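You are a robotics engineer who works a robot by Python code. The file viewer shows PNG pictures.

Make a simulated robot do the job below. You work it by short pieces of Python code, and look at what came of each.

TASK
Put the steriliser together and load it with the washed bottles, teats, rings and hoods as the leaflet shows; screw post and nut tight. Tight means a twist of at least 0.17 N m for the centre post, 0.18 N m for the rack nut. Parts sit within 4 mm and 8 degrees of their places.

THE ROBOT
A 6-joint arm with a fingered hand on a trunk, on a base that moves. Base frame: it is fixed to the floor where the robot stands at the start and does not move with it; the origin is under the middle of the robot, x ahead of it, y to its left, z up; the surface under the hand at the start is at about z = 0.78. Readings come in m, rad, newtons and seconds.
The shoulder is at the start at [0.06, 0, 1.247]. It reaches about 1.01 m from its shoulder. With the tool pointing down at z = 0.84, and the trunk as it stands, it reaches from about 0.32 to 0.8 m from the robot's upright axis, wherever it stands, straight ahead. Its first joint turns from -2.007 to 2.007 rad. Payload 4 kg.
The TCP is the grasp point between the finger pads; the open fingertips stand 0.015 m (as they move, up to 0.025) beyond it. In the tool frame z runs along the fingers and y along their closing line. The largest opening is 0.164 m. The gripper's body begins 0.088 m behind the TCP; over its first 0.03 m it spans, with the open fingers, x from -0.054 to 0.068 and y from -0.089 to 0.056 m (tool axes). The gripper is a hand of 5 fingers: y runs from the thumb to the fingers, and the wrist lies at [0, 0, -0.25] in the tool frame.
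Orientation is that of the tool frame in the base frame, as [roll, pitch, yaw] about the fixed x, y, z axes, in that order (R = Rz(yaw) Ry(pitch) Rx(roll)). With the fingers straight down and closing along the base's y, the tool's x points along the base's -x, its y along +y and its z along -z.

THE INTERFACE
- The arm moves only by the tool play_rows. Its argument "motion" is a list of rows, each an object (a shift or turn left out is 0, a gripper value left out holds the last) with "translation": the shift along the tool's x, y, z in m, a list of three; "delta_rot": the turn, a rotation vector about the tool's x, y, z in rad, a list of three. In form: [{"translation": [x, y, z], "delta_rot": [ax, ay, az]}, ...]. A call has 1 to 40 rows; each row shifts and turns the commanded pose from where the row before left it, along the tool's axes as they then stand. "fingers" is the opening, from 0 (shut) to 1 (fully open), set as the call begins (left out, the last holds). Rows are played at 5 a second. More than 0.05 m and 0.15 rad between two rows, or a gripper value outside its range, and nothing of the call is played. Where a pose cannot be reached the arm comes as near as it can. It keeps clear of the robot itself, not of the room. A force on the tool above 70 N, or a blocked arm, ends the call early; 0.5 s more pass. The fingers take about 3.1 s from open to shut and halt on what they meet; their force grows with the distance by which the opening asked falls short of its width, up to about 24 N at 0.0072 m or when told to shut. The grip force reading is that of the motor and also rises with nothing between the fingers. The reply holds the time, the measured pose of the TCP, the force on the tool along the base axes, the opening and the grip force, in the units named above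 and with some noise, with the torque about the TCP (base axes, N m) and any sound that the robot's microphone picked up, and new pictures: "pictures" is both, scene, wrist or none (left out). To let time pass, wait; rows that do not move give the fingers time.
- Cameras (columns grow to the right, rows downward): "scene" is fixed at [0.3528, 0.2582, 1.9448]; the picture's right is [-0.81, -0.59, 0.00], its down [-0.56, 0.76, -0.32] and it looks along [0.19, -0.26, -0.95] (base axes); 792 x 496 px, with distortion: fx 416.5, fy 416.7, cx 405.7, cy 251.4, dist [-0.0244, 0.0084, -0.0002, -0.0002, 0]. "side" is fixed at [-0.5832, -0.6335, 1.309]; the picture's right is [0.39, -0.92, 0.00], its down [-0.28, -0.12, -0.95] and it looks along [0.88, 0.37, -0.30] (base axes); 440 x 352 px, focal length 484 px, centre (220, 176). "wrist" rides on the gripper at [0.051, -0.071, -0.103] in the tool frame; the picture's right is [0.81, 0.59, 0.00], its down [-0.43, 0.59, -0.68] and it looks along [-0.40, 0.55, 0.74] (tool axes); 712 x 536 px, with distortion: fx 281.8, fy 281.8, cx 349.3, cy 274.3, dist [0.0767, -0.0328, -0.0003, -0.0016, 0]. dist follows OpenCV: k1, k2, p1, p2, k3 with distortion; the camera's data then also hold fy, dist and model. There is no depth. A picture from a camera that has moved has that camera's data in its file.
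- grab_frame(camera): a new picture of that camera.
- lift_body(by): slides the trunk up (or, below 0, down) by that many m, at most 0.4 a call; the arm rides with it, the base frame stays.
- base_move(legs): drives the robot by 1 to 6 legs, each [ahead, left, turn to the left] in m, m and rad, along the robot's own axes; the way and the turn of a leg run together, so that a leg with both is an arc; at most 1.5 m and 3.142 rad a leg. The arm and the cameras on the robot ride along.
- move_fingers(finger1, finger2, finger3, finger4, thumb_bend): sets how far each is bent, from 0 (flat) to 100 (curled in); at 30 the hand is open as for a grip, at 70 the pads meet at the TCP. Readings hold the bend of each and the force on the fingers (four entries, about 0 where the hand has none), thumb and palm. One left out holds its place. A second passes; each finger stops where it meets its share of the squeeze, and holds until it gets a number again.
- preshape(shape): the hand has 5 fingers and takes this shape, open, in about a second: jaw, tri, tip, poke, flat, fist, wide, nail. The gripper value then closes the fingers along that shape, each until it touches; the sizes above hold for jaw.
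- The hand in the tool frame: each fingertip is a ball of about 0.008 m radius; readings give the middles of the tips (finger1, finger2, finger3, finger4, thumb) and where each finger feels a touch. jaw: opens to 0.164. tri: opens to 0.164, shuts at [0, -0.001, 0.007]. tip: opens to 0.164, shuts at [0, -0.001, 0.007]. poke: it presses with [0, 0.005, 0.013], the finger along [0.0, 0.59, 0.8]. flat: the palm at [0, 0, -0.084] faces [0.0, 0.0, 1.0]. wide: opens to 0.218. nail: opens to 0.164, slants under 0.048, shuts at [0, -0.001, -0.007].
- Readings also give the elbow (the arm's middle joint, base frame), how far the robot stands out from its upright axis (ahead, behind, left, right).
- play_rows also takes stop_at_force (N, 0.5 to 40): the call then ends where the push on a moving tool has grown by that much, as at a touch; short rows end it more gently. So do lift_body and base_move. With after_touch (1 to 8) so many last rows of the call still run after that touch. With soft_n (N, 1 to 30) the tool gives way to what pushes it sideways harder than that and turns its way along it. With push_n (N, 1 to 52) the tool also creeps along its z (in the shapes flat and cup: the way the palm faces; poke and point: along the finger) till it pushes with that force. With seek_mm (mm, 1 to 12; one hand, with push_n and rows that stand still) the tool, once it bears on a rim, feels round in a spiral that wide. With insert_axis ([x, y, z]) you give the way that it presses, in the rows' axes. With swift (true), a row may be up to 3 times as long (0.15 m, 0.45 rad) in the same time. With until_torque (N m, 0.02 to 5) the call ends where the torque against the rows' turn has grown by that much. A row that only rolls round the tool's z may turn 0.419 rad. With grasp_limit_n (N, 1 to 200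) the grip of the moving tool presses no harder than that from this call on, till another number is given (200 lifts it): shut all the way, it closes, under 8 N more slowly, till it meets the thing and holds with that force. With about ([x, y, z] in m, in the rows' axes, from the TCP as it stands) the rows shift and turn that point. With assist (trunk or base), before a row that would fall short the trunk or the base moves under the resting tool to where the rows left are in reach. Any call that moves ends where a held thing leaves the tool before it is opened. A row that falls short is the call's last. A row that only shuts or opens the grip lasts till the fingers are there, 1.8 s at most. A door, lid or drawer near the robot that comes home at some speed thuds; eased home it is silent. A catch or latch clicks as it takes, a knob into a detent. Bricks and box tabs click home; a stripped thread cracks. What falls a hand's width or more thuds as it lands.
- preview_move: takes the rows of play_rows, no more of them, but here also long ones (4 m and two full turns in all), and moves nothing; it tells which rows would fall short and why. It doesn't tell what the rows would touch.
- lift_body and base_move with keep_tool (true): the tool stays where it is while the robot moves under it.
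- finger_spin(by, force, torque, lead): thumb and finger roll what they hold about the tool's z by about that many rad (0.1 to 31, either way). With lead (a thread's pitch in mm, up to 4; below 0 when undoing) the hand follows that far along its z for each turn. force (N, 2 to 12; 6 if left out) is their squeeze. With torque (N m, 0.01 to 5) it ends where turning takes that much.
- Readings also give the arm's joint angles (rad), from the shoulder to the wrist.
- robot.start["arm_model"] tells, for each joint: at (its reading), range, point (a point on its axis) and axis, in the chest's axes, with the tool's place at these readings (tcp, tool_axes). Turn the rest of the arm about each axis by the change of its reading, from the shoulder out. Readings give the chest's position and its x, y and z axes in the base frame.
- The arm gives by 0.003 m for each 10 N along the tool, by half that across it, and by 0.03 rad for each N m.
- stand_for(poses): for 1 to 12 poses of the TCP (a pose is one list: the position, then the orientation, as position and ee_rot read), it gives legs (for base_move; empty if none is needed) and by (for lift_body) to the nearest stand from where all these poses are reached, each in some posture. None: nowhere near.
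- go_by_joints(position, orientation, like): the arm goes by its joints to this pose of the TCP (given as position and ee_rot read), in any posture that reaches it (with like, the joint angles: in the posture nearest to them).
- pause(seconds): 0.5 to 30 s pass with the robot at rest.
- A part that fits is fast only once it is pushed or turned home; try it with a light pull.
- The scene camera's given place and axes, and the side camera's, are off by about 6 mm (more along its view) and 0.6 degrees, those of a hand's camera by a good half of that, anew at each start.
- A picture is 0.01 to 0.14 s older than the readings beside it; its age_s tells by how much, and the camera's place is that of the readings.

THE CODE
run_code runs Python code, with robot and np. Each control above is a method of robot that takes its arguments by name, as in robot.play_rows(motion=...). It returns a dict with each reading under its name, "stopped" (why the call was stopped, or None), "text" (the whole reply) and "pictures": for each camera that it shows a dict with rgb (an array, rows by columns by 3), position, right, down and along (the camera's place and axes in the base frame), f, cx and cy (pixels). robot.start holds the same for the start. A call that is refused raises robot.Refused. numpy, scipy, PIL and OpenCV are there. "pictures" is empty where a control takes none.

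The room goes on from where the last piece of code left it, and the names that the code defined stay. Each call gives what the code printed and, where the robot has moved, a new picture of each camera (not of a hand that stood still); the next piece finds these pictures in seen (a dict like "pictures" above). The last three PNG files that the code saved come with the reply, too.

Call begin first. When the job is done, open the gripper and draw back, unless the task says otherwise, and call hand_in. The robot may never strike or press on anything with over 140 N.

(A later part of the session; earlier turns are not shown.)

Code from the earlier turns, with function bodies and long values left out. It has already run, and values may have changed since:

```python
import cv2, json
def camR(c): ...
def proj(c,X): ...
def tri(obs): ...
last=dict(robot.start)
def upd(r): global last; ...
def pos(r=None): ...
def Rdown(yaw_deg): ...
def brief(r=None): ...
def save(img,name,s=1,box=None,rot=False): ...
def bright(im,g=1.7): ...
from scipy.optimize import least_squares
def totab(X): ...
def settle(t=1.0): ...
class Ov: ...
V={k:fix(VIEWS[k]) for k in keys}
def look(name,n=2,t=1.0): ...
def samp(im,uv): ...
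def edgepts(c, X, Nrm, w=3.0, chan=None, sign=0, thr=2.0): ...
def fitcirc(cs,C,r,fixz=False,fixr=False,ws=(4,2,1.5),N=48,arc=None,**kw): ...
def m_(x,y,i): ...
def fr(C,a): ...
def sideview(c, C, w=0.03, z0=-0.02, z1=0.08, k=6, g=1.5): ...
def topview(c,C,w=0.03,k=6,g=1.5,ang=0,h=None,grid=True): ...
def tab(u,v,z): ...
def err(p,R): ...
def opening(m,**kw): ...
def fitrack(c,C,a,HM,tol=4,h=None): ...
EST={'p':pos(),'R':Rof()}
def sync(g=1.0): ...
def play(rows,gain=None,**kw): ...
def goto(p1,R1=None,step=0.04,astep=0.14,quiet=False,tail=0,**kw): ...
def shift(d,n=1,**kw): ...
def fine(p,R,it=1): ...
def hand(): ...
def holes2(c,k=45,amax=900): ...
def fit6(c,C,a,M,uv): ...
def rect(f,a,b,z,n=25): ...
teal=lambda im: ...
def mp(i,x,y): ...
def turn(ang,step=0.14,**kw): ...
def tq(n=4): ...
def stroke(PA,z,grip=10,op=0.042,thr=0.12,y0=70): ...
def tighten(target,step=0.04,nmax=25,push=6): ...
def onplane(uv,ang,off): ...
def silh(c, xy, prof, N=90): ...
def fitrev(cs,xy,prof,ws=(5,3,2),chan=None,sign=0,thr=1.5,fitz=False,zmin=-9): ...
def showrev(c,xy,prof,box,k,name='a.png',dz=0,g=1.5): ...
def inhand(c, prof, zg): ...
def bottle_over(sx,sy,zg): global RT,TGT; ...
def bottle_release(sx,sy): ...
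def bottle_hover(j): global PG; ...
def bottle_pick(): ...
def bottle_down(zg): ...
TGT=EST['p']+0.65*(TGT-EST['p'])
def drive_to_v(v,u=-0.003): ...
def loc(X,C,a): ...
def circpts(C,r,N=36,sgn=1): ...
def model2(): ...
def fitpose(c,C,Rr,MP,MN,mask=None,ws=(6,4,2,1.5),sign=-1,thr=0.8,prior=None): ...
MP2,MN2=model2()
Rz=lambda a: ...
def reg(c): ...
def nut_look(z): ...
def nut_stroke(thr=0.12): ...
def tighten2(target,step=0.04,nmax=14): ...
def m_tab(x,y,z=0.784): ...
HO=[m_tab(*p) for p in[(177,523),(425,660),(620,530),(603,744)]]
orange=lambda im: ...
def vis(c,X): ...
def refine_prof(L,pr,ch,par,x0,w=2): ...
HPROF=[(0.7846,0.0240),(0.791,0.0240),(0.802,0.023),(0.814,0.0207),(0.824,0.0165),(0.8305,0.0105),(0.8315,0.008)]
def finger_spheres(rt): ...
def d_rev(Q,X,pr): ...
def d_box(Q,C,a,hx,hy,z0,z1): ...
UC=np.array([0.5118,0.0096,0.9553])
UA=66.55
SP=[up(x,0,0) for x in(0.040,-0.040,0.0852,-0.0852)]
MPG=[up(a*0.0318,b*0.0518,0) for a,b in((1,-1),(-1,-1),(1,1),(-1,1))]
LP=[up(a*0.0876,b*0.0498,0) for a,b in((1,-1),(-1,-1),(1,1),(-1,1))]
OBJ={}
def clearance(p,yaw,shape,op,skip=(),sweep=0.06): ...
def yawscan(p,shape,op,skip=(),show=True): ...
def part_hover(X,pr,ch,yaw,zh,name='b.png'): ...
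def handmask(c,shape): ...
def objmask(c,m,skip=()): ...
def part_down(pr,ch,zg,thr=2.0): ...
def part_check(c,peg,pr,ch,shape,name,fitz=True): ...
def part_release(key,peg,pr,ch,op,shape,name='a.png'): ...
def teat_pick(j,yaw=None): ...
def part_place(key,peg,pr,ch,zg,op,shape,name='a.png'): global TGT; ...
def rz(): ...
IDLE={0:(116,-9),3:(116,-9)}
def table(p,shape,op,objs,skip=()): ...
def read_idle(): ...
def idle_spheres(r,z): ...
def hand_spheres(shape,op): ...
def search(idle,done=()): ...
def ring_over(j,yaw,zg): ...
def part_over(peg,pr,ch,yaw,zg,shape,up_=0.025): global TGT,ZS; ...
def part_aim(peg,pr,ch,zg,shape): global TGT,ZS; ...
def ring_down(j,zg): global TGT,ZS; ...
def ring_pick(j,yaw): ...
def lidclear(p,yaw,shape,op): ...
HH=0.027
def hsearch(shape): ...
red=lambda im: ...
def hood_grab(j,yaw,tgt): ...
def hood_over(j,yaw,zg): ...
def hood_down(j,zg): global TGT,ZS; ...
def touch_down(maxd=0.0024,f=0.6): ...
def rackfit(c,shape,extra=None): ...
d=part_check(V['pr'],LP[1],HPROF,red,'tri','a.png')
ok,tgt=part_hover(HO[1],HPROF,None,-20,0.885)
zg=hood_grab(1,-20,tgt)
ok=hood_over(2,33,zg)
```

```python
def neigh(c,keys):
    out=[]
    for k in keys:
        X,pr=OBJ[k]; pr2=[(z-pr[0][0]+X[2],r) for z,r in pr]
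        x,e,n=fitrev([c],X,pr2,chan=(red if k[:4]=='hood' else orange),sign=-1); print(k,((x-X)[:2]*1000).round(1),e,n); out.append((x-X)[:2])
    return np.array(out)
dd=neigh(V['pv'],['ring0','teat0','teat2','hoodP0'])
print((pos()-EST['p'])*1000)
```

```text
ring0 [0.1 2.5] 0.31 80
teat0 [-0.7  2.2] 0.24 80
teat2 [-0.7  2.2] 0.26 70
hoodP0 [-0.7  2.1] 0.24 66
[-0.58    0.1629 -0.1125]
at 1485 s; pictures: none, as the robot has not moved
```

```python
def hood_down2(j,zg):
    global TGT,ZS
    goto(np.r_[TGT,ZS+0.022],step=0.006,quiet=True,stop_at_force=1.8); assert not last['stopped']
    settle(0.7); z0=ZS; t0=TGT.copy()
    part_aim(LP[j],HPROF,red,zg,'tri')
    if np.linalg.norm(TGT-t0)>0.0025: TGT,ZS=t0,z0
    else: TGT=0.5*t0+0.5*TGT; ZS=0.5*(ZS+z0)
    goto(np.r_[TGT,ZS+0.011],quiet=True,step=0.004,stop_at_force=1.8); assert not last['stopped']; settle(0.5)
    goto(np.r_[TGT,ZS-0.0003],step=0.0015,stop_at_force=1.5,quiet=True); c=look('pd',2,0.7); hand(); print('z vs plan mm',round((pos()[2]-ZS)*1000,1))
    return part_check(c,LP[j],HPROF,red,'tri','b.png')
d=hood_down2(2,zg); print(d)
touch_down()
assert abs(pos()[2]-ZS)<0.0025
part_release('hoodP2',LP[2],HPROF,red,0.052,'tri')
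neigh(V['pr'],['ring0','teat0','teat2','hoodP0','hoodP2']);
```

```text
open 0.043 grip 3.4 ff [0.1, 1.7, 2.0, 0.0, 3.5, 0.0] r [105.8  29.5  29.4 105.5  27.5] z [-0.8  6.   6.8  0.   4.9] F [0.08, 0.21, -0.05] T [0.03, 0.01, 0.0]
in hand [-0.2 -0.1] 0.28 54
rack [0.5118 0.0096 0.9553] 66.55 0.0 0
d [-0.1 -2.3]
open 0.0429 grip 3.4 ff [0.0, 2.0, 2.4, 0.1, 3.5, 0.0] r [105.8  29.8  28.2 105.5  27.5] z [-0.8  6.   7.   0.   4.9] F [0.12, 0.04, 1.07] T [0.01, 0.02, 0.02]
z vs plan mm 0.1
Traceback (most recent call last):
  File "code85", line 8, in part_check
    C,a,e2,n2=rackfit(c,shape,silh(c,peg,[(z,r+0.003) for z,r in pr2])[2]); pg=fr(C,a)(*loc(peg,UC,UA))
              ~~~~~~~^^^^^^^^^^^^^^^^^^^^^^^^^^^^^^^^^^^^^^^^^^^^^^^^^^^^^
  File "code119", line 4, in rackfit
    m=objmask(c,handmask(c,shape))
  File "code84", line 29, in objmask
    cv2.fillPoly(m,[silh(c,X,pr2)[2].astype(np.int32)],1)
                    ~~~~^^^^^^^^^
  File "code49", line 10, in silh
    sz=((uv.reshape(-1,2).max(0)+3-o)*k).astype(int); m=np.zeros((sz[1],sz[0]),np.uint8)
                                                        ~~~~~~~~^^^^^^^^^^^^^^^^^^^^^^^^
numpy._core._exceptions._ArrayMemoryError: Unable to allocate 68.7 GiB for an array with shape (422598, 174579) and data type uint8
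at 1492 s; pictures: scene, wrist, side, a.png
```

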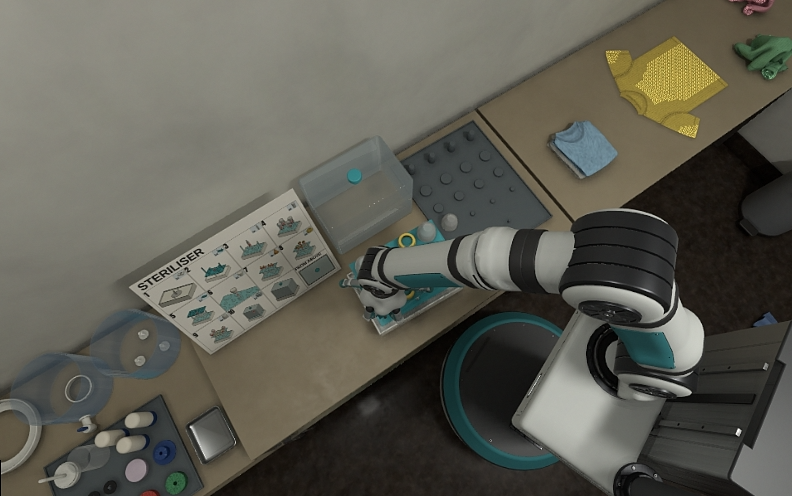

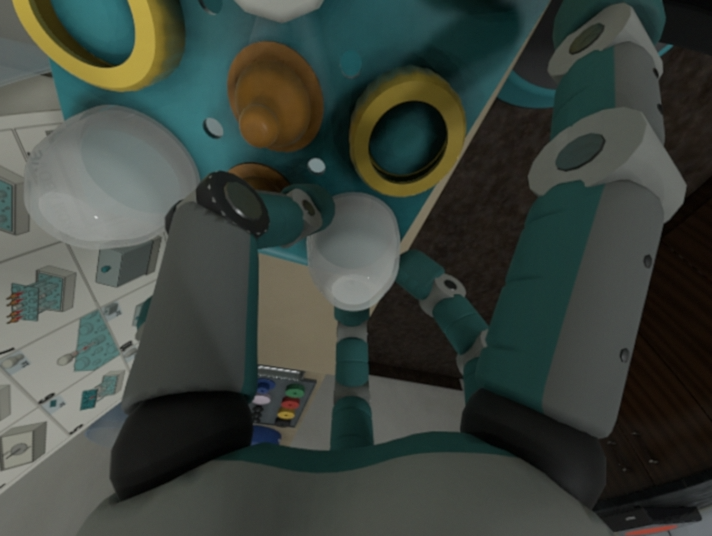

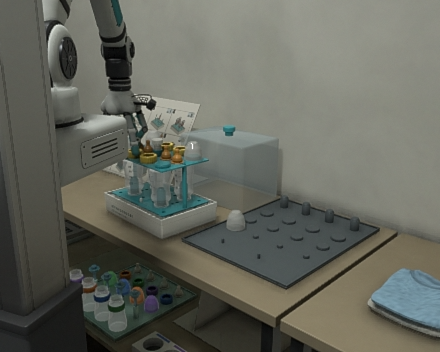

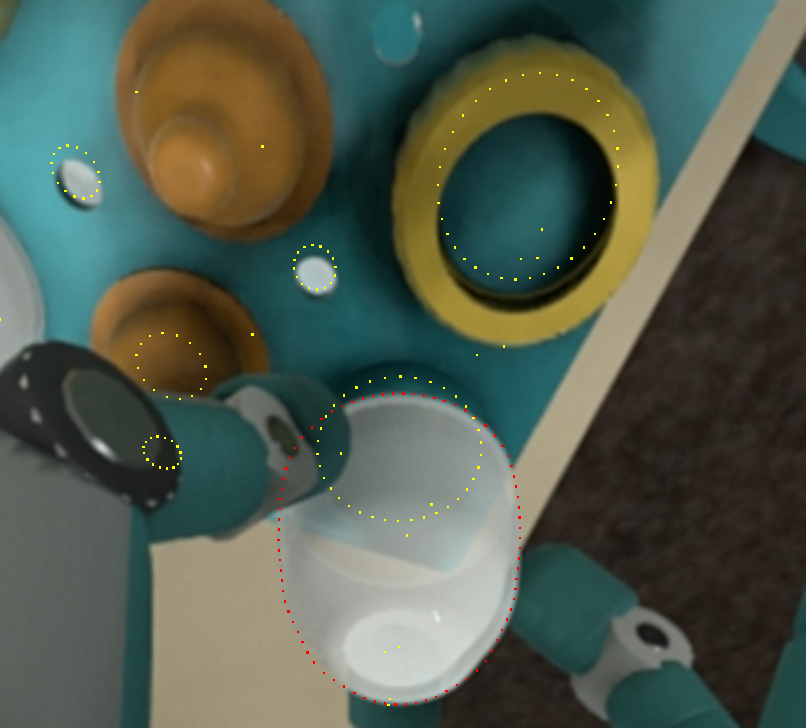

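```python
def objmask(c,m,skip=()):
    for k,(X,pr) in OBJ.items():
        if k[:4] in('teat','ring','hood','nut') and X[2]>0.9 and k not in skip:
            pr2=[(z-pr[0][0]+X[2],r+0.002) for z,r in pr]
            cs=[(Y-c['position'])@camR(c)[:,2]/np.linalg.norm(Y-c['position']) for Y in(X,np.r_[X[:2],pr2[-1][0]])]
            if min(cs)>0.62: cv2.fillPoly(m,[silh(c,X,pr2)[2].astype(np.int32)],1)
    return m
OBJ['hoodP2']=(LP[2].copy(),HPROF)
neigh(V['pd'],['ring0','teat0','hoodP0','hoodP2']); OBJ.pop('hoodP2')
touch_down()
assert abs(pos()[2]-ZS)<0.0025
part_release('hoodP2',LP[2],HPROF,red,0.052,'tri')
OBJ['hoodP2']=(LP[2].copy(),HPROF)
neigh(V['pr'],['ring0','teat0','teat2','hoodP0','hoodP2']);
```

```text
ring0 [1.6 1.5] 0.38 78
teat0 [0.9 1.2] 0.23 80
hoodP0 [1.1 1.1] 0.25 61
hoodP2 [0.3 1.3] 0.27 62
touch F [0.0, 0.59, 1.49] z vs plan 0.1
check: off peg mm [-0.6 -0.7] 0.21 55 | rack [0.5114 0.0105 0.9555] 0.22 13
ring0 [0.6 0.7] 0.36 76
teat0 [-0.2  0.4] 0.2 80
teat2 [-0.1  0.5] 0.25 64
hoodP0 [-0.1  0.3] 0.25 61
hoodP2 [-0.8  0.3] 0.24 56
at 1498 s; pictures: scene, wrist, side, a.png
```

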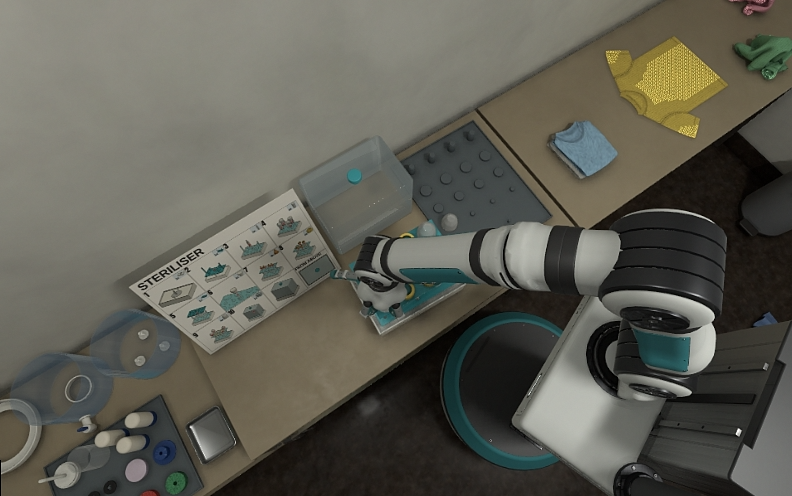

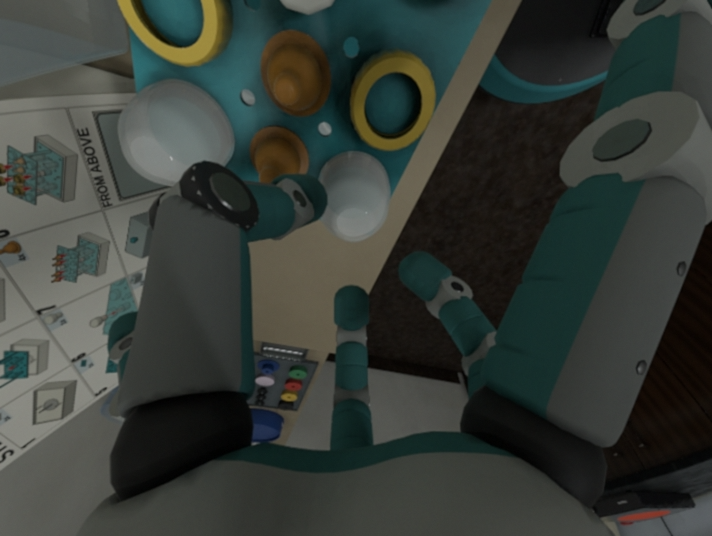

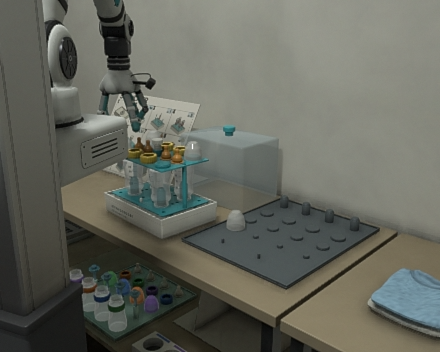

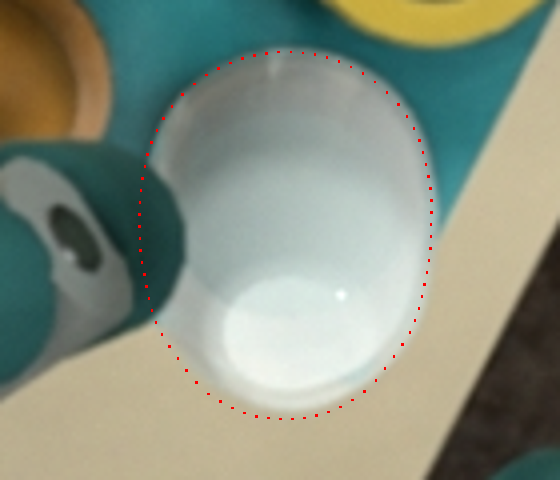

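```python
p=np.r_[HO[0][:2],0.7846+HH]
for idle in((104,0),(118,-10)):
    IDLE[0]=IDLE[3]=idle
    print([(y,round(clearance(p,y,'tri',0.059,['hood0'])[0]*1000,1),clearance(p,y,'tri',0.059,['hood0'])[1],lidclear(p,y,'tri',0.059)) for y in range(-40,12,4)])
p=np.r_[LP[3][:2],UC[2]+HH]; IDLE[0]=IDLE[3]=(106,-1); yawscan(p,'tri',0.052,['lp3'])
```

```text
[(-40, np.float64(4.5), 'base', 37.1), (-36, np.float64(6.0), 'base', 36.8), (-32, np.float64(7.7), 'base', 37.3), (-28, np.float64(9.7), 'base', 38.4), (-24, np.float64(10.4), 'pin1', 40.2), (-20, np.float64(7.2), 'pin1', 42.6), (-16, np.float64(6.2), 'pin1', 45.5), (-12, np.float64(6.9), 'pin1', 48.8), (-8, np.float64(9.8), 'pin1', 52.4), (-4, np.float64(10.7), 'base', 56.3), (0, np.float64(7.1), 'base', 54.2), (4, np.float64(4.1), 'base', 46.4), (8, np.float64(2.0), 'base', 38.3)]
[(-40, np.float64(4.5), 'base', 37.1), (-36, np.float64(6.0), 'base', 36.8), (-32, np.float64(7.7), 'base', 37.3), (-28, np.float64(9.7), 'base', 38.4), (-24, np.float64(12.0), 'base', 40.2), (-20, np.float64(14.5), 'base', 42.6), (-16, np.float64(17.3), 'base', 45.5), (-12, np.float64(18.7), 'base', 48.8), (-8, np.float64(14.6), 'base', 52.4), (-4, np.float64(10.7), 'base', 56.3), (0, np.float64(7.1), 'base', 54.2), (4, np.float64(4.1), 'base', 46.3), (8, np.float64(2.0), 'base', 38.2)]
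    [(-116, np.float64(6.7), 'ring0'), (-100, np.float64(4.4), 'teat1'), (-24, np.float64(4.2), 'hoodP1'), (-244, np.float64(4.4), 'teat1')]
at 1498 s; pictures: none, as the robot has not moved
```

```python
goto(np.r_[EST['p'][:2],1.09],quiet=True); opening(0.059,grasp_limit_n=200)
goto(np.r_[HO[0][:2],1.09],Rdown(-24),quiet=True)
goto(np.r_[HO[0][:2],0.93],step=0.02,quiet=True,stop_at_force=2); assert not last['stopped']
ok,tgt=part_hover(HO[0],HPROF,None,-24,0.885); print(ok,tgt)
```

```text
hover: part off by [0.7 1.6] 0.25 80 tool off by [-0.5  1. ]
True [ 0.5147 -0.2172]
at 1512 s; pictures: scene, wrist, side, b.png
```

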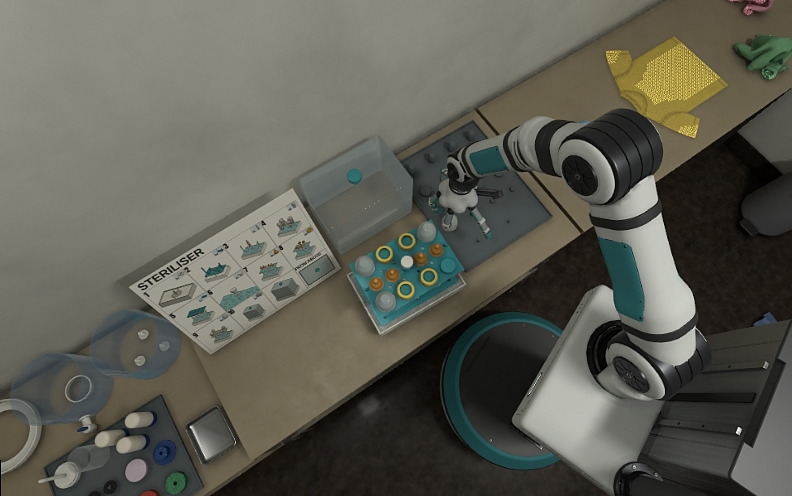

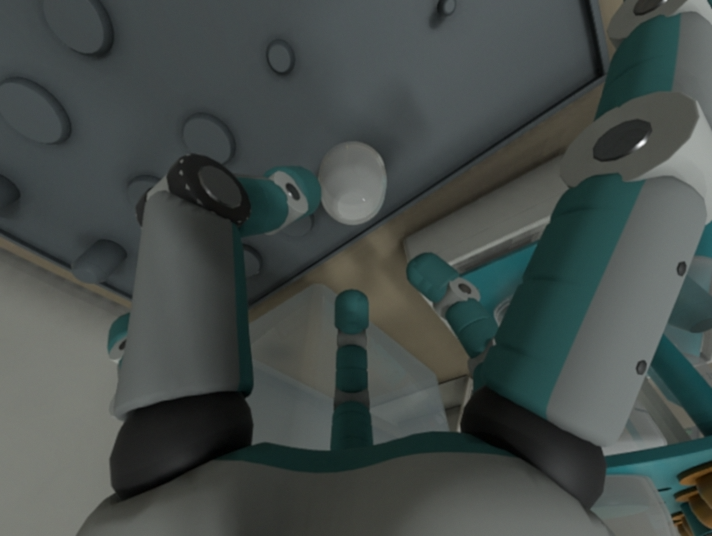

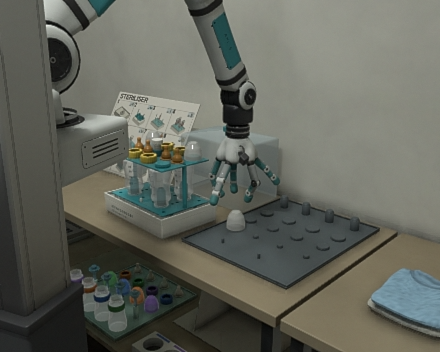

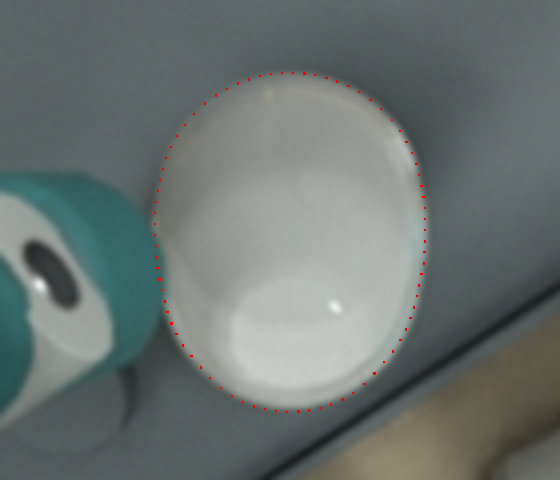

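```python
zg=hood_grab(0,-24,tgt); print(zg)
ok=hood_over(3,-116,zg); print(ok,TGT,ZS)
dd=neigh(V['pv'],['ring3','teat1','teat3'])
```

```text
clear (np.float64(0.010603130681548927), 'pin1')
above hood [0.6 0.3] 0.48 72
at hood [ 0.3 -0.9] -0.5 0.27 78 0.8101
open 0.0407 grip 3.6 ff [0.1, 2.3, 2.3, 0.0, 3.9, 0.1] r [105.9  29.9  29.5 104.7  29.4] z [ 0.4  7.1  7.7 -1.6  6.7] F [0.09, 0.05, 0.19] T [-0.01, -0.01, 0.01]
open 0.0406 grip 2.9 ff [0.0, 2.3, 2.3, 0.0, 3.7, 0.1] r [105.9  29.9  29.5 104.7  29.4] z [ 0.4  7.1  7.7 -1.6  6.7] F [0.2, 0.05, -0.2] T [-0.02, -0.02, -0.02]
in hand [ 0.5 -0.4] -0.1 0.3 70
0.81085
open 0.0418 grip 3.6 ff [0.0, 2.9, 2.0, 0.0, 3.6, 0.0] r [105.9  28.   29.9 105.3  29.5] z [ 0.4  7.3  6.9 -0.3  5.9] F [0.36, -0.16, 0.15] T [-0.03, -0.01, 0.02]
in hand [-0.5 -0.7] 0.29 70
rack [0.5112 0.0102 0.9552] 66.53 0.14 32
d [-0.   0.7]
{0: [106.0, 0.0], 3: [105.0, -0.0]} [(-120, np.float64(0.7), 'ring0'), (-116, np.float64(5.9), 'ring0'), (-112, np.float64(4.7), 'teat1')] lid 167.6 map [-0.1  0.8] -0.5
False [ 0.4312 -0.0501] 0.9817719940507182
ring3 [-0.5  1.4] 0.23 80
teat1 [-0.2  0.5] 0.25 80
teat3 [-0.4  0.5] 0.25 57
at 1534 s; pictures: scene, wrist, side, b.png, a.png
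```

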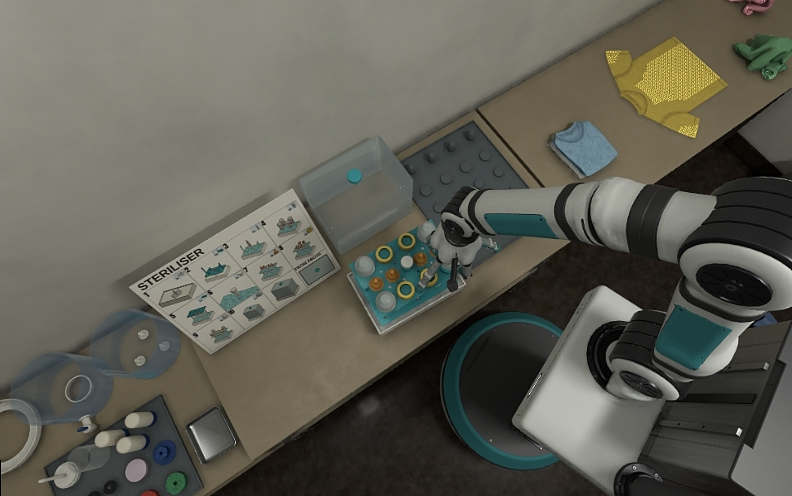

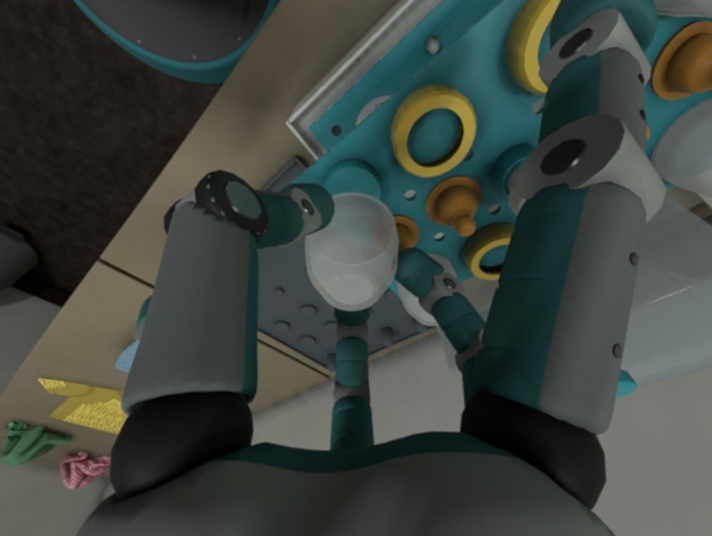

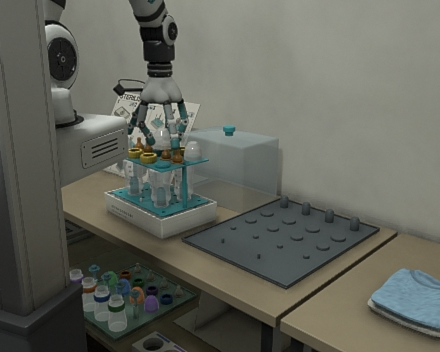

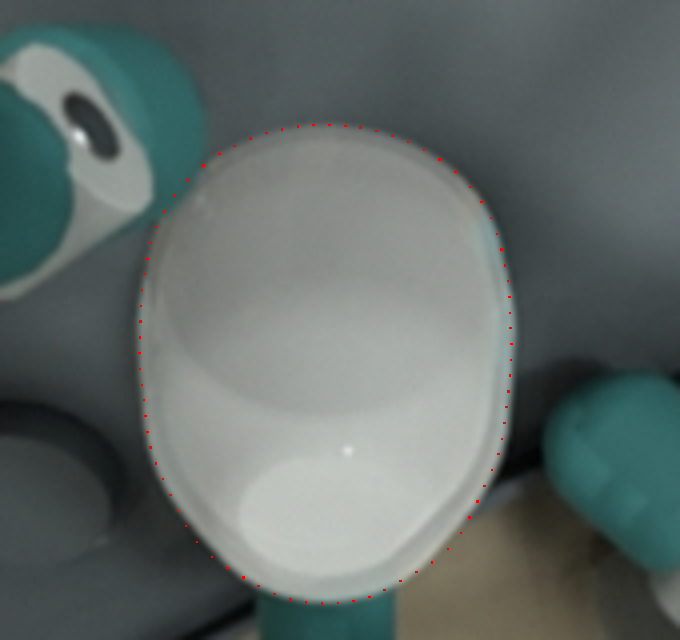

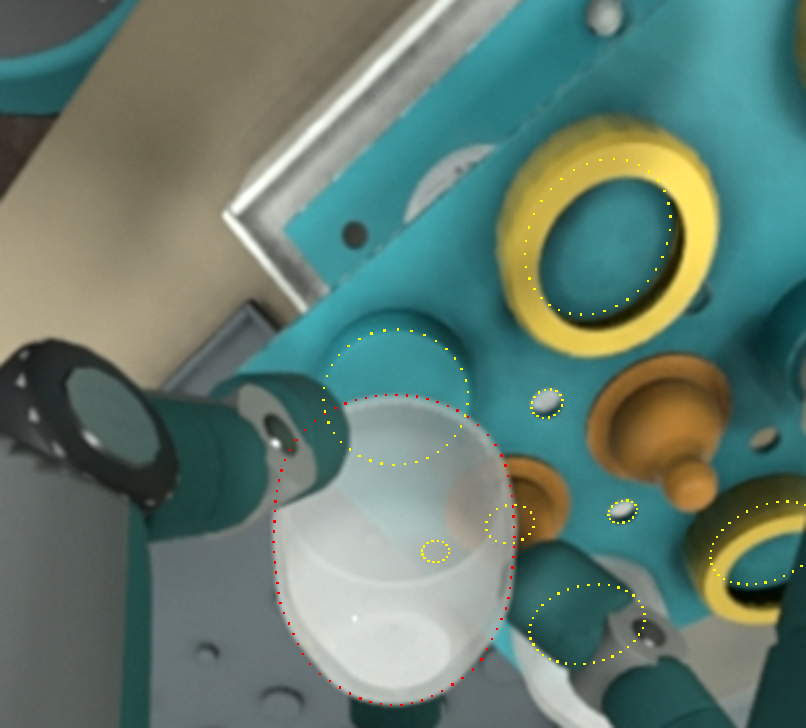

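```python
goto(EST['p'],Rdown(-115),quiet=True)
d=hood_down2(3,zg); print(d)
touch_down()
assert abs(pos()[2]-ZS)<0.0025
part_release('hoodP3',LP[3],HPROF,red,0.052,'tri')
OBJ['hoodP3']=(LP[3].copy(),HPROF)
neigh(V['pr'],['ring3','teat1','teat3','hoodP3']);
goto(np.r_[EST['p'][:2],1.10],quiet=True)
```

```text
open 0.0416 grip 3.7 ff [0.0, 2.4, 2.5, 0.0, 3.5, 0.1] r [105.9  28.7  28.6 105.3  29.1] z [ 0.4  6.1  6.6 -0.3  7.3] F [-0.09, -0.06, 0.04] T [0.0, -0.01, -0.03]
in hand [-0.9 -0.5] 0.24 71
rack [0.511 0.01  0.955] 66.6 0.1 17
d [0.2 0.1]
t 1540.5 p [ 0.4318 -0.05    0.9821] yaw -115.1 z [-0.004 -0.006 -1.   ] F [0.1, 0.1, 1.4] T [-0.02, 0.0, -0.03] open 0.0415 ff [0.1, 1.8, 2.5, 0.0, 3.9, 0.1] q [0.03, 0.349, 0.0, 2.278, -0.009, 0.517, 0.417] STOP: stopped in row 8: the force on the tool changed by as much as was asked; the commanded pose now lies on the row's line, as far along as the tool got
open 0.0415 grip 3.6 ff [0.0, 2.0, 2.6, 0.0, 4.0, 0.1] r [105.9  28.6  29.1 105.3  29.1] z [ 0.4  6.8  7.2 -0.3  7.3] F [-0.14, 0.1, 0.32] T [-0.01, 0.02, 0.0]
z vs plan mm 0.9
check: off peg mm [ 0.8 -0.4] 0.4 72 | rack [0.5114 0.0098 0.955 ] 0.09 7
[ 0.0008 -0.0004]
touch F [0.14, -0.04, 1.33] z vs plan 0.5
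check: off peg mm [ 1.1 -0. ] 0.24 67 | rack [0.5105 0.0091 0.9561] 0.13 33
ring3 [-0.7  0. ] 0.13 80
teat1 [-0.5 -0.8] 0.26 80
teat3 [-0.4 -0.9] 0.23 68
hoodP3 [-0.1 -0.8] 0.29 69
at 1549 s; pictures: scene, wrist, side, b.png, a.png
```

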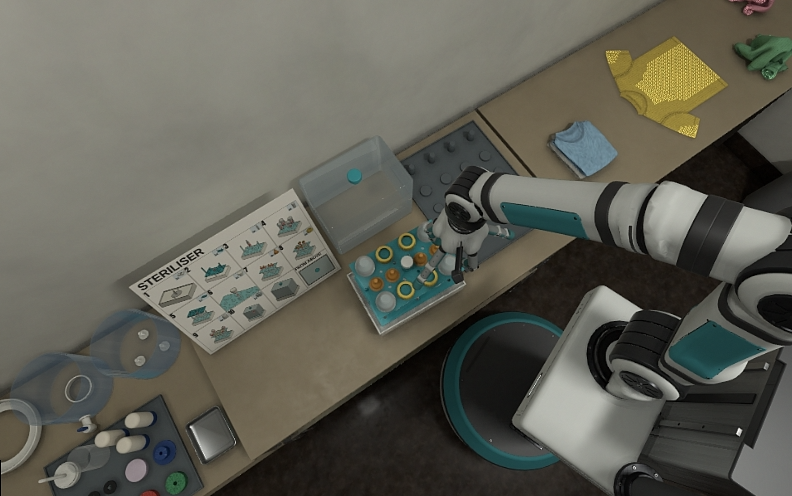

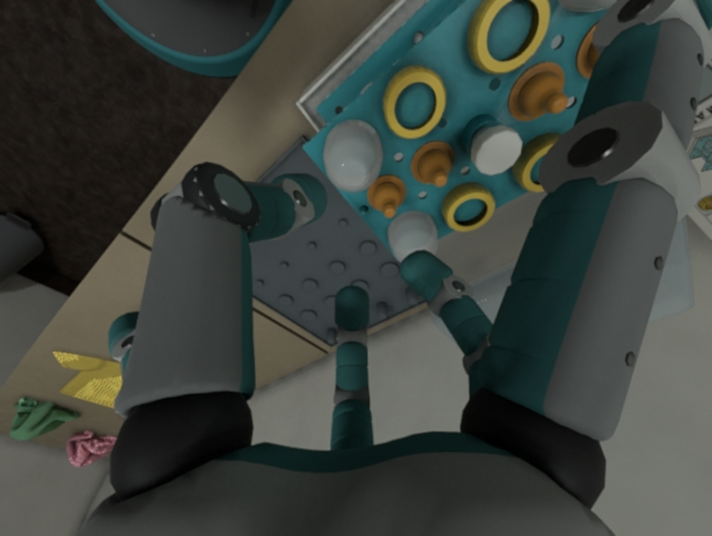

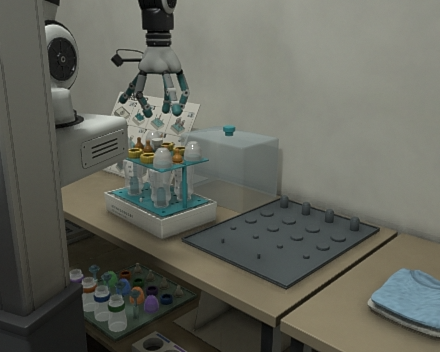

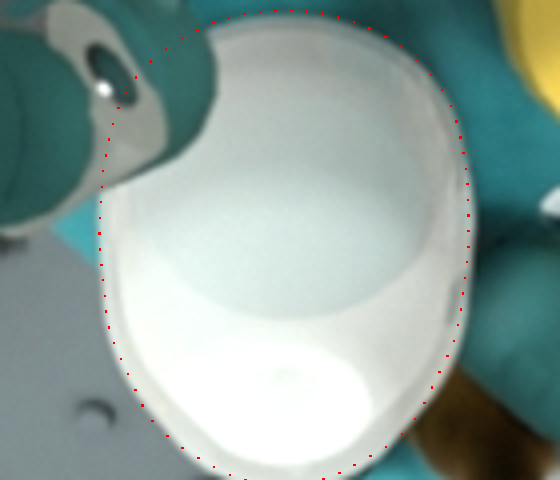

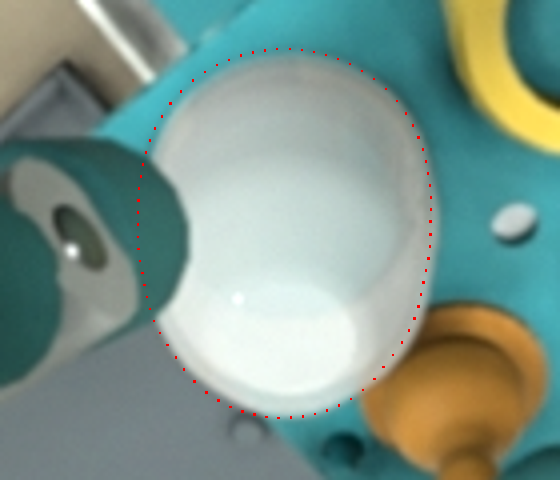

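```python
goto(np.r_[UC[:2],1.10],Rdown(-78),quiet=True)
upd(robot.preshape(shape='flat')); hand()
fine(np.r_[UC[:2],1.10],Rdown(-78))
c=look('f0',4,0.5)
save(bright(c['rgb'],1.5),'a.png',2.2,(120,0,600,330))
PEG={}
for k,(X,pr) in OBJ.items():
    if X[2]>0.9 and k[:4] in('teat','ring','hood'):
        pegs={'teat':SP,'ring':MPG,'hood':LP}[k[:4]]; j=int(np.argmin([np.linalg.norm((q-X)[:2]) for q in pegs])); PEG[k]=(pegs[j],j)
def checkall(cs):
    out={}
    for k,(pg,j) in PEG.items():
        pr=OBJ[k][1]; pr2=[(z-pr[0][0]+UC[2],r) for z,r in pr]
        x,e,n=fitrev(cs,pg,pr2,chan=(red if k[:4]=='hood' else orange),sign=-1,fitz=len(cs)>1); out[k]=x-np.r_[pg[:2],0]; print(k,j,(out[k]*1000).round(1),e,n)
    return out
o_=checkall([c]); print(rackfit(c,'flat'))
```

```text
open 0.0 grip 0.0 ff [0.0, 0.1, 0.1, 0.0, 0.0, 0.1] r [32.3 27.1 27.  34.5 22.2] z [15.9 14.4 15.3 16.5 -7.4] F [-0.5, -0.4, -0.2] T [0.0, -0.01, -0.01]
teat0 0 [-1.4  0.8  0. ] 0.01 80
teat1 1 [-1.1  0.2  0. ] 0.0 80
teat2 2 [-1.2 -0.5  0. ] 0.25 80
teat3 3 [-1.4 -0.5  0. ] 0.24 80
ring0 2 [0.3 0.5 0. ] 0.25 80
ring3 3 [-0.4 -0.2  0. ] 0.24 80
ring2 0 [-0.2 -0.5  0. ] 0.24 49
ring1 1 [ 0.4 -1.5  0. ] 0.23 80
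hoodP0 0 [0.6 0.  0. ] 0.23 56
hoodP1 1 [-0.4 -1.   0. ] 0.25 80
hoodP2 2 [-1.3  0.4  0. ] 0.38 80
hoodP3 3 [-0.3 -1.   0. ] 0.48 80
(array([0.5106, 0.0097, 0.9571]), np.float64(66.58136809661934), 0.15, 40)
at 1554 s; pictures: scene, wrist, side, a.png
```

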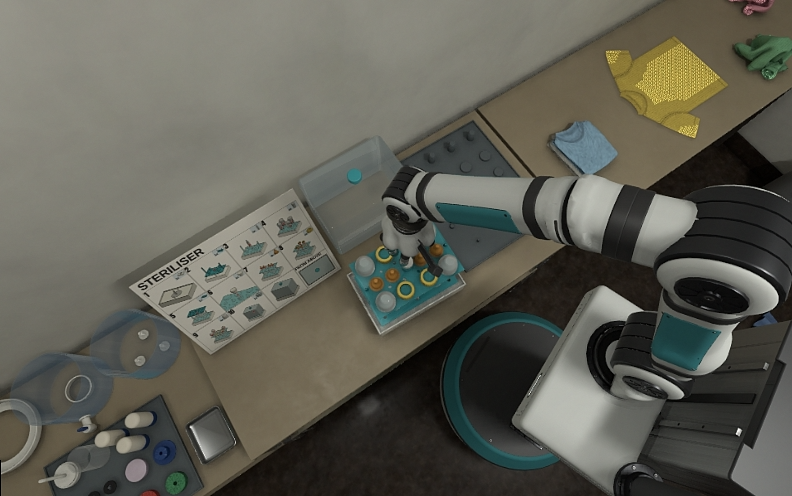

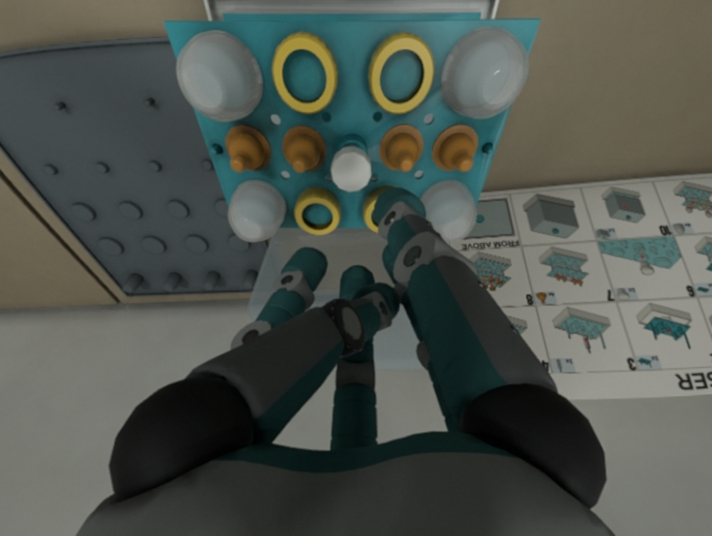

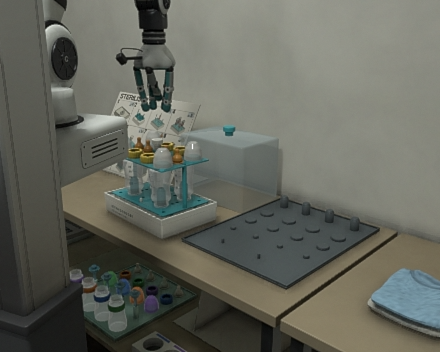

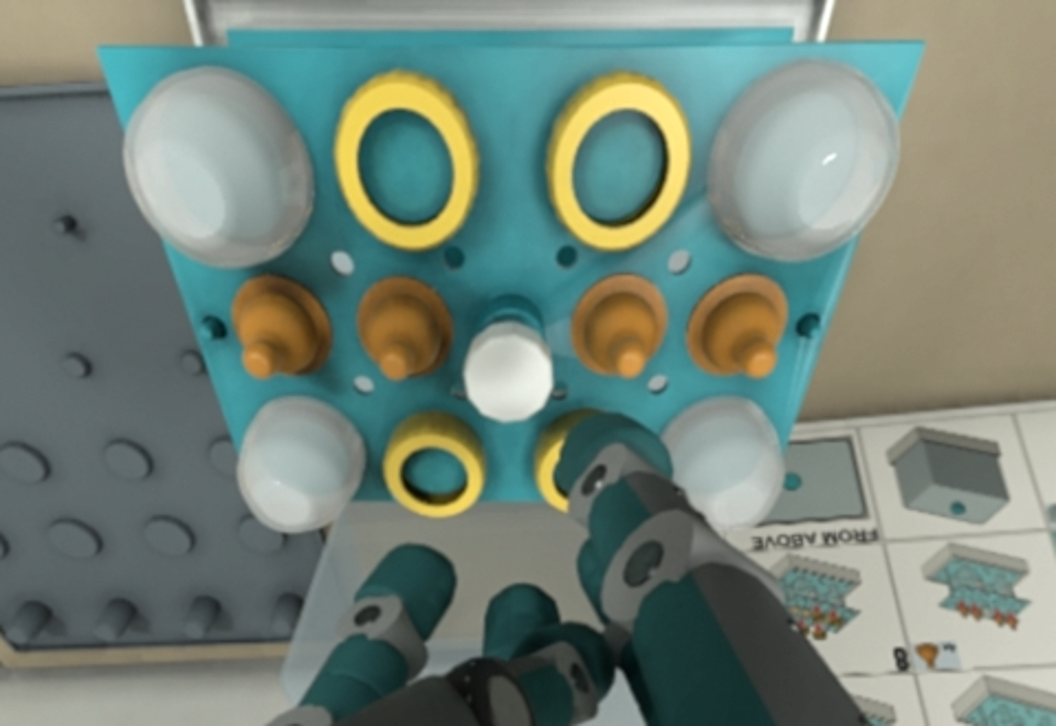

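```python
upd(robot.preshape(shape='wide')); hand()
def shot(name,p,R,n=3):
    goto(p,R,quiet=True); assert not last['stopped'],last['stopped']
    return look(name,n,1.0)
print(totab(UC),totab(np.r_[0.755,-0.095,1.0]))
c=shot('L0',tab(0.62,0.17,1.12),Rdown(-74)); save(bright(c['rgb'],1.5),'a.png',1.6)
c=shot('L1',tab(0.60,0.32,1.10),Rdown(-74)); save(bright(c['rgb'],1.5),'b.png',1.6)
brief()
```

```text
open 0.2056 grip 0.2 ff [0.0, 0.0, 0.0, 0.0, 0.0, 0.0] r [114.2 114.7 114.8 114.5 110.1] z [-8.9 -8.4 -7.9 -8.  -6.8] F [-0.3, -0.6, -0.2] T [-0.01, -0.01, -0.02]
[0.4789 0.1807 0.9553] [0.7431 0.1638 1.    ]
t 1559.7 p [0.6719 0.1013 1.0988] yaw -74.0 z [-0.     0.003 -1.   ] F [-0.3, 0.1, 0.6] T [-0.03, 0.0, 0.01] open 0.2173 ff [0.0, 0.0, 0.0, 0.0, 0.0, 0.1] q [-0.213, 0.716, 0.0, 1.292, 0.005, 1.131, -0.068]
at 1560 s; pictures: scene, wrist, side, a.png, b.png
```

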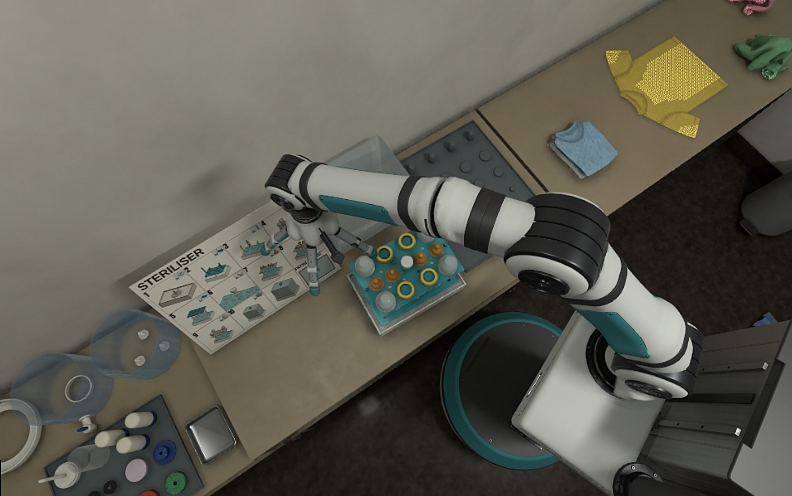

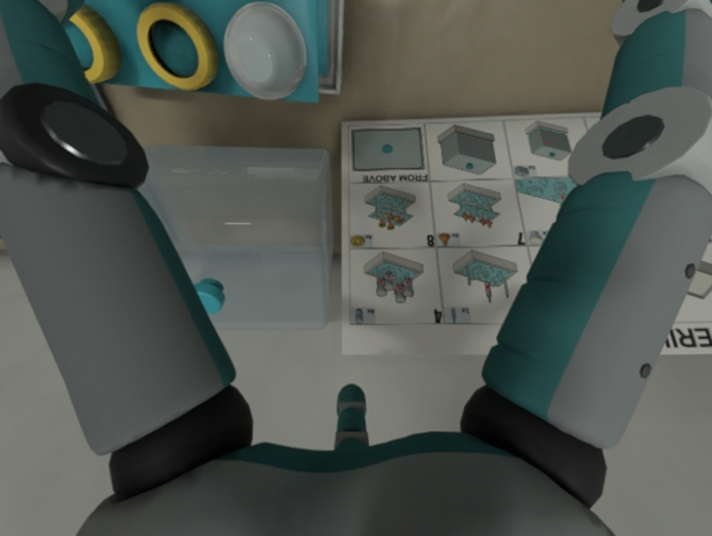

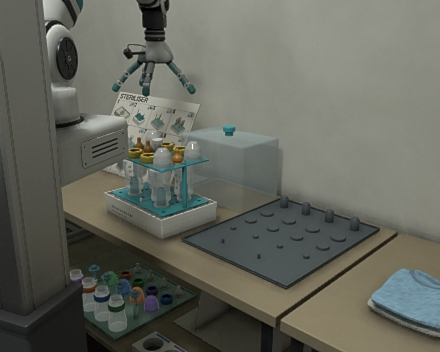

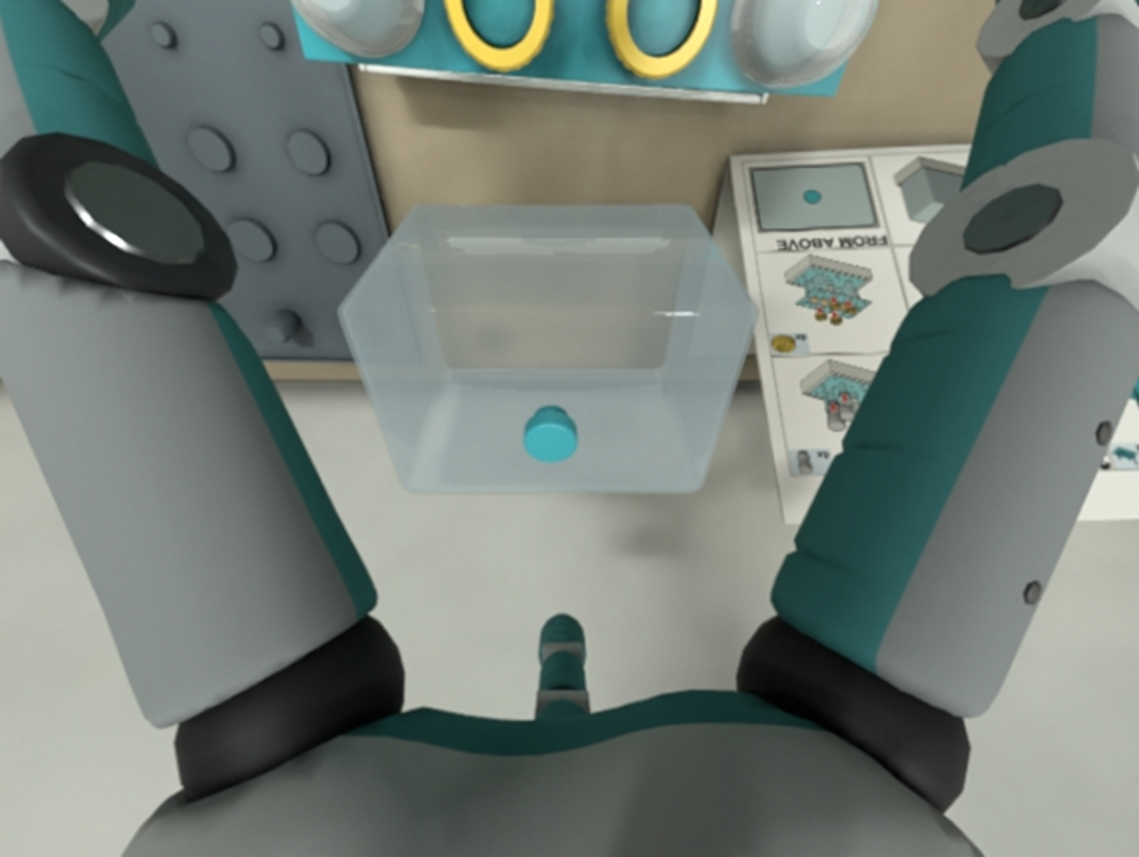

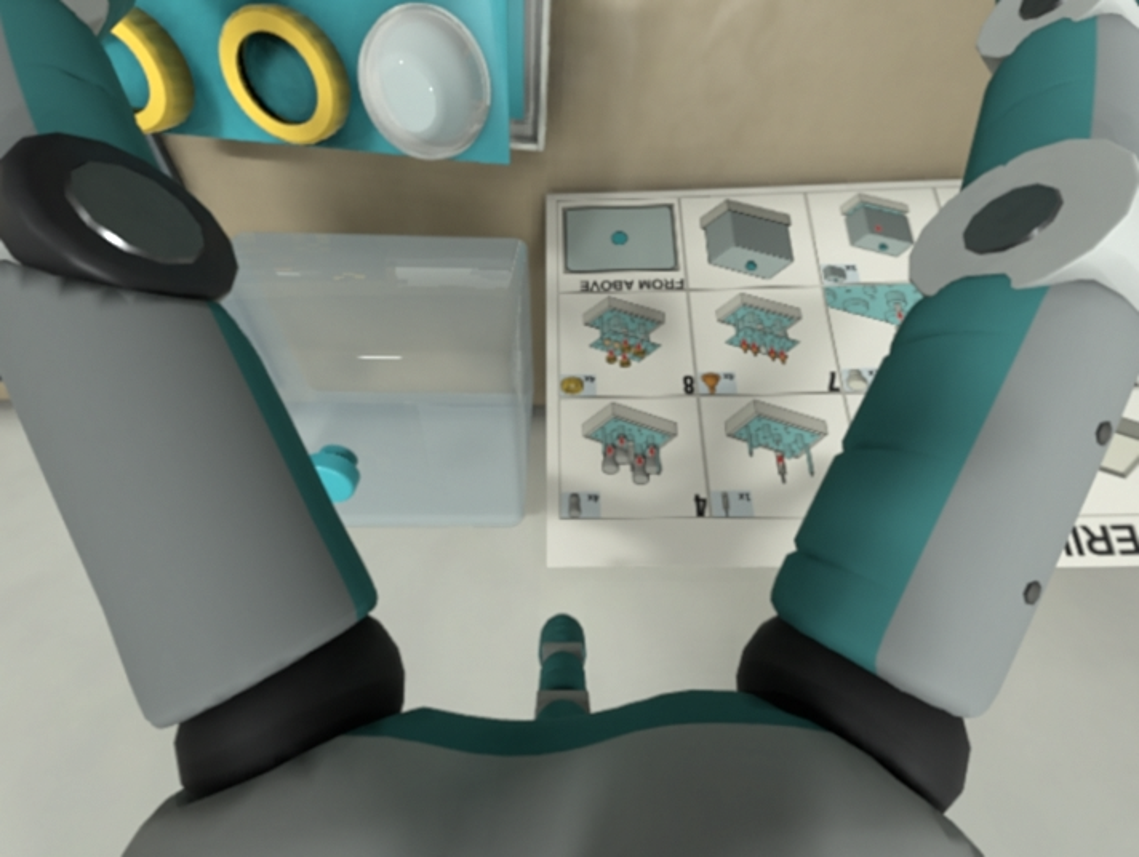

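```python
for a_,b_ in(((785,523),(548,566)),((729,155),(546,194))):
    X,e=tri([(V['L0'],np.array(a_)/1.6),(V['L1'],np.array(b_)/1.6)]); print('leaflet',totab(X).round(4),e)
goto(tab(0.62,0.17,1.13),quiet=True)
c=shot('L2',tab(0.68,0.03,1.12),Rdown(-10)); save(bright(c['rgb'],1.5),'a.png',1.6)
c=shot('L3',tab(0.68,0.27,1.14),Rdown(-140)); save(bright(c['rgb'],1.5),'b.png',1.6)
c=shot('L4',tab(0.69,0.165,1.07),Rdown(-74)); save(bright(c['rgb'],1.5),'c.png',1.6)
brief()
```

```text
leaflet [0.7736 0.311  1.042 ] [array([-0.4, -1.2]), array([0.2, 1.2])]
leaflet [0.6229 0.3075 0.7832] [array([ 0. , -0.2]), array([0. , 0.2])]
t 1572.2 p [ 0.7068 -0.076   1.07  ] yaw -73.9 z [-0.003 -0.002 -1.   ] F [-0.4, -0.2, 0.6] T [0.0, 0.02, -0.03] open 0.2173 ff [0.1, 0.1, 0.0, 0.0, 0.1, 0.0] q [0.059, 0.81, 0.0, 1.208, 0.0, 1.124, -0.333]
at 1572 s; pictures: scene, wrist, side, a.png, b.png, c.png
```

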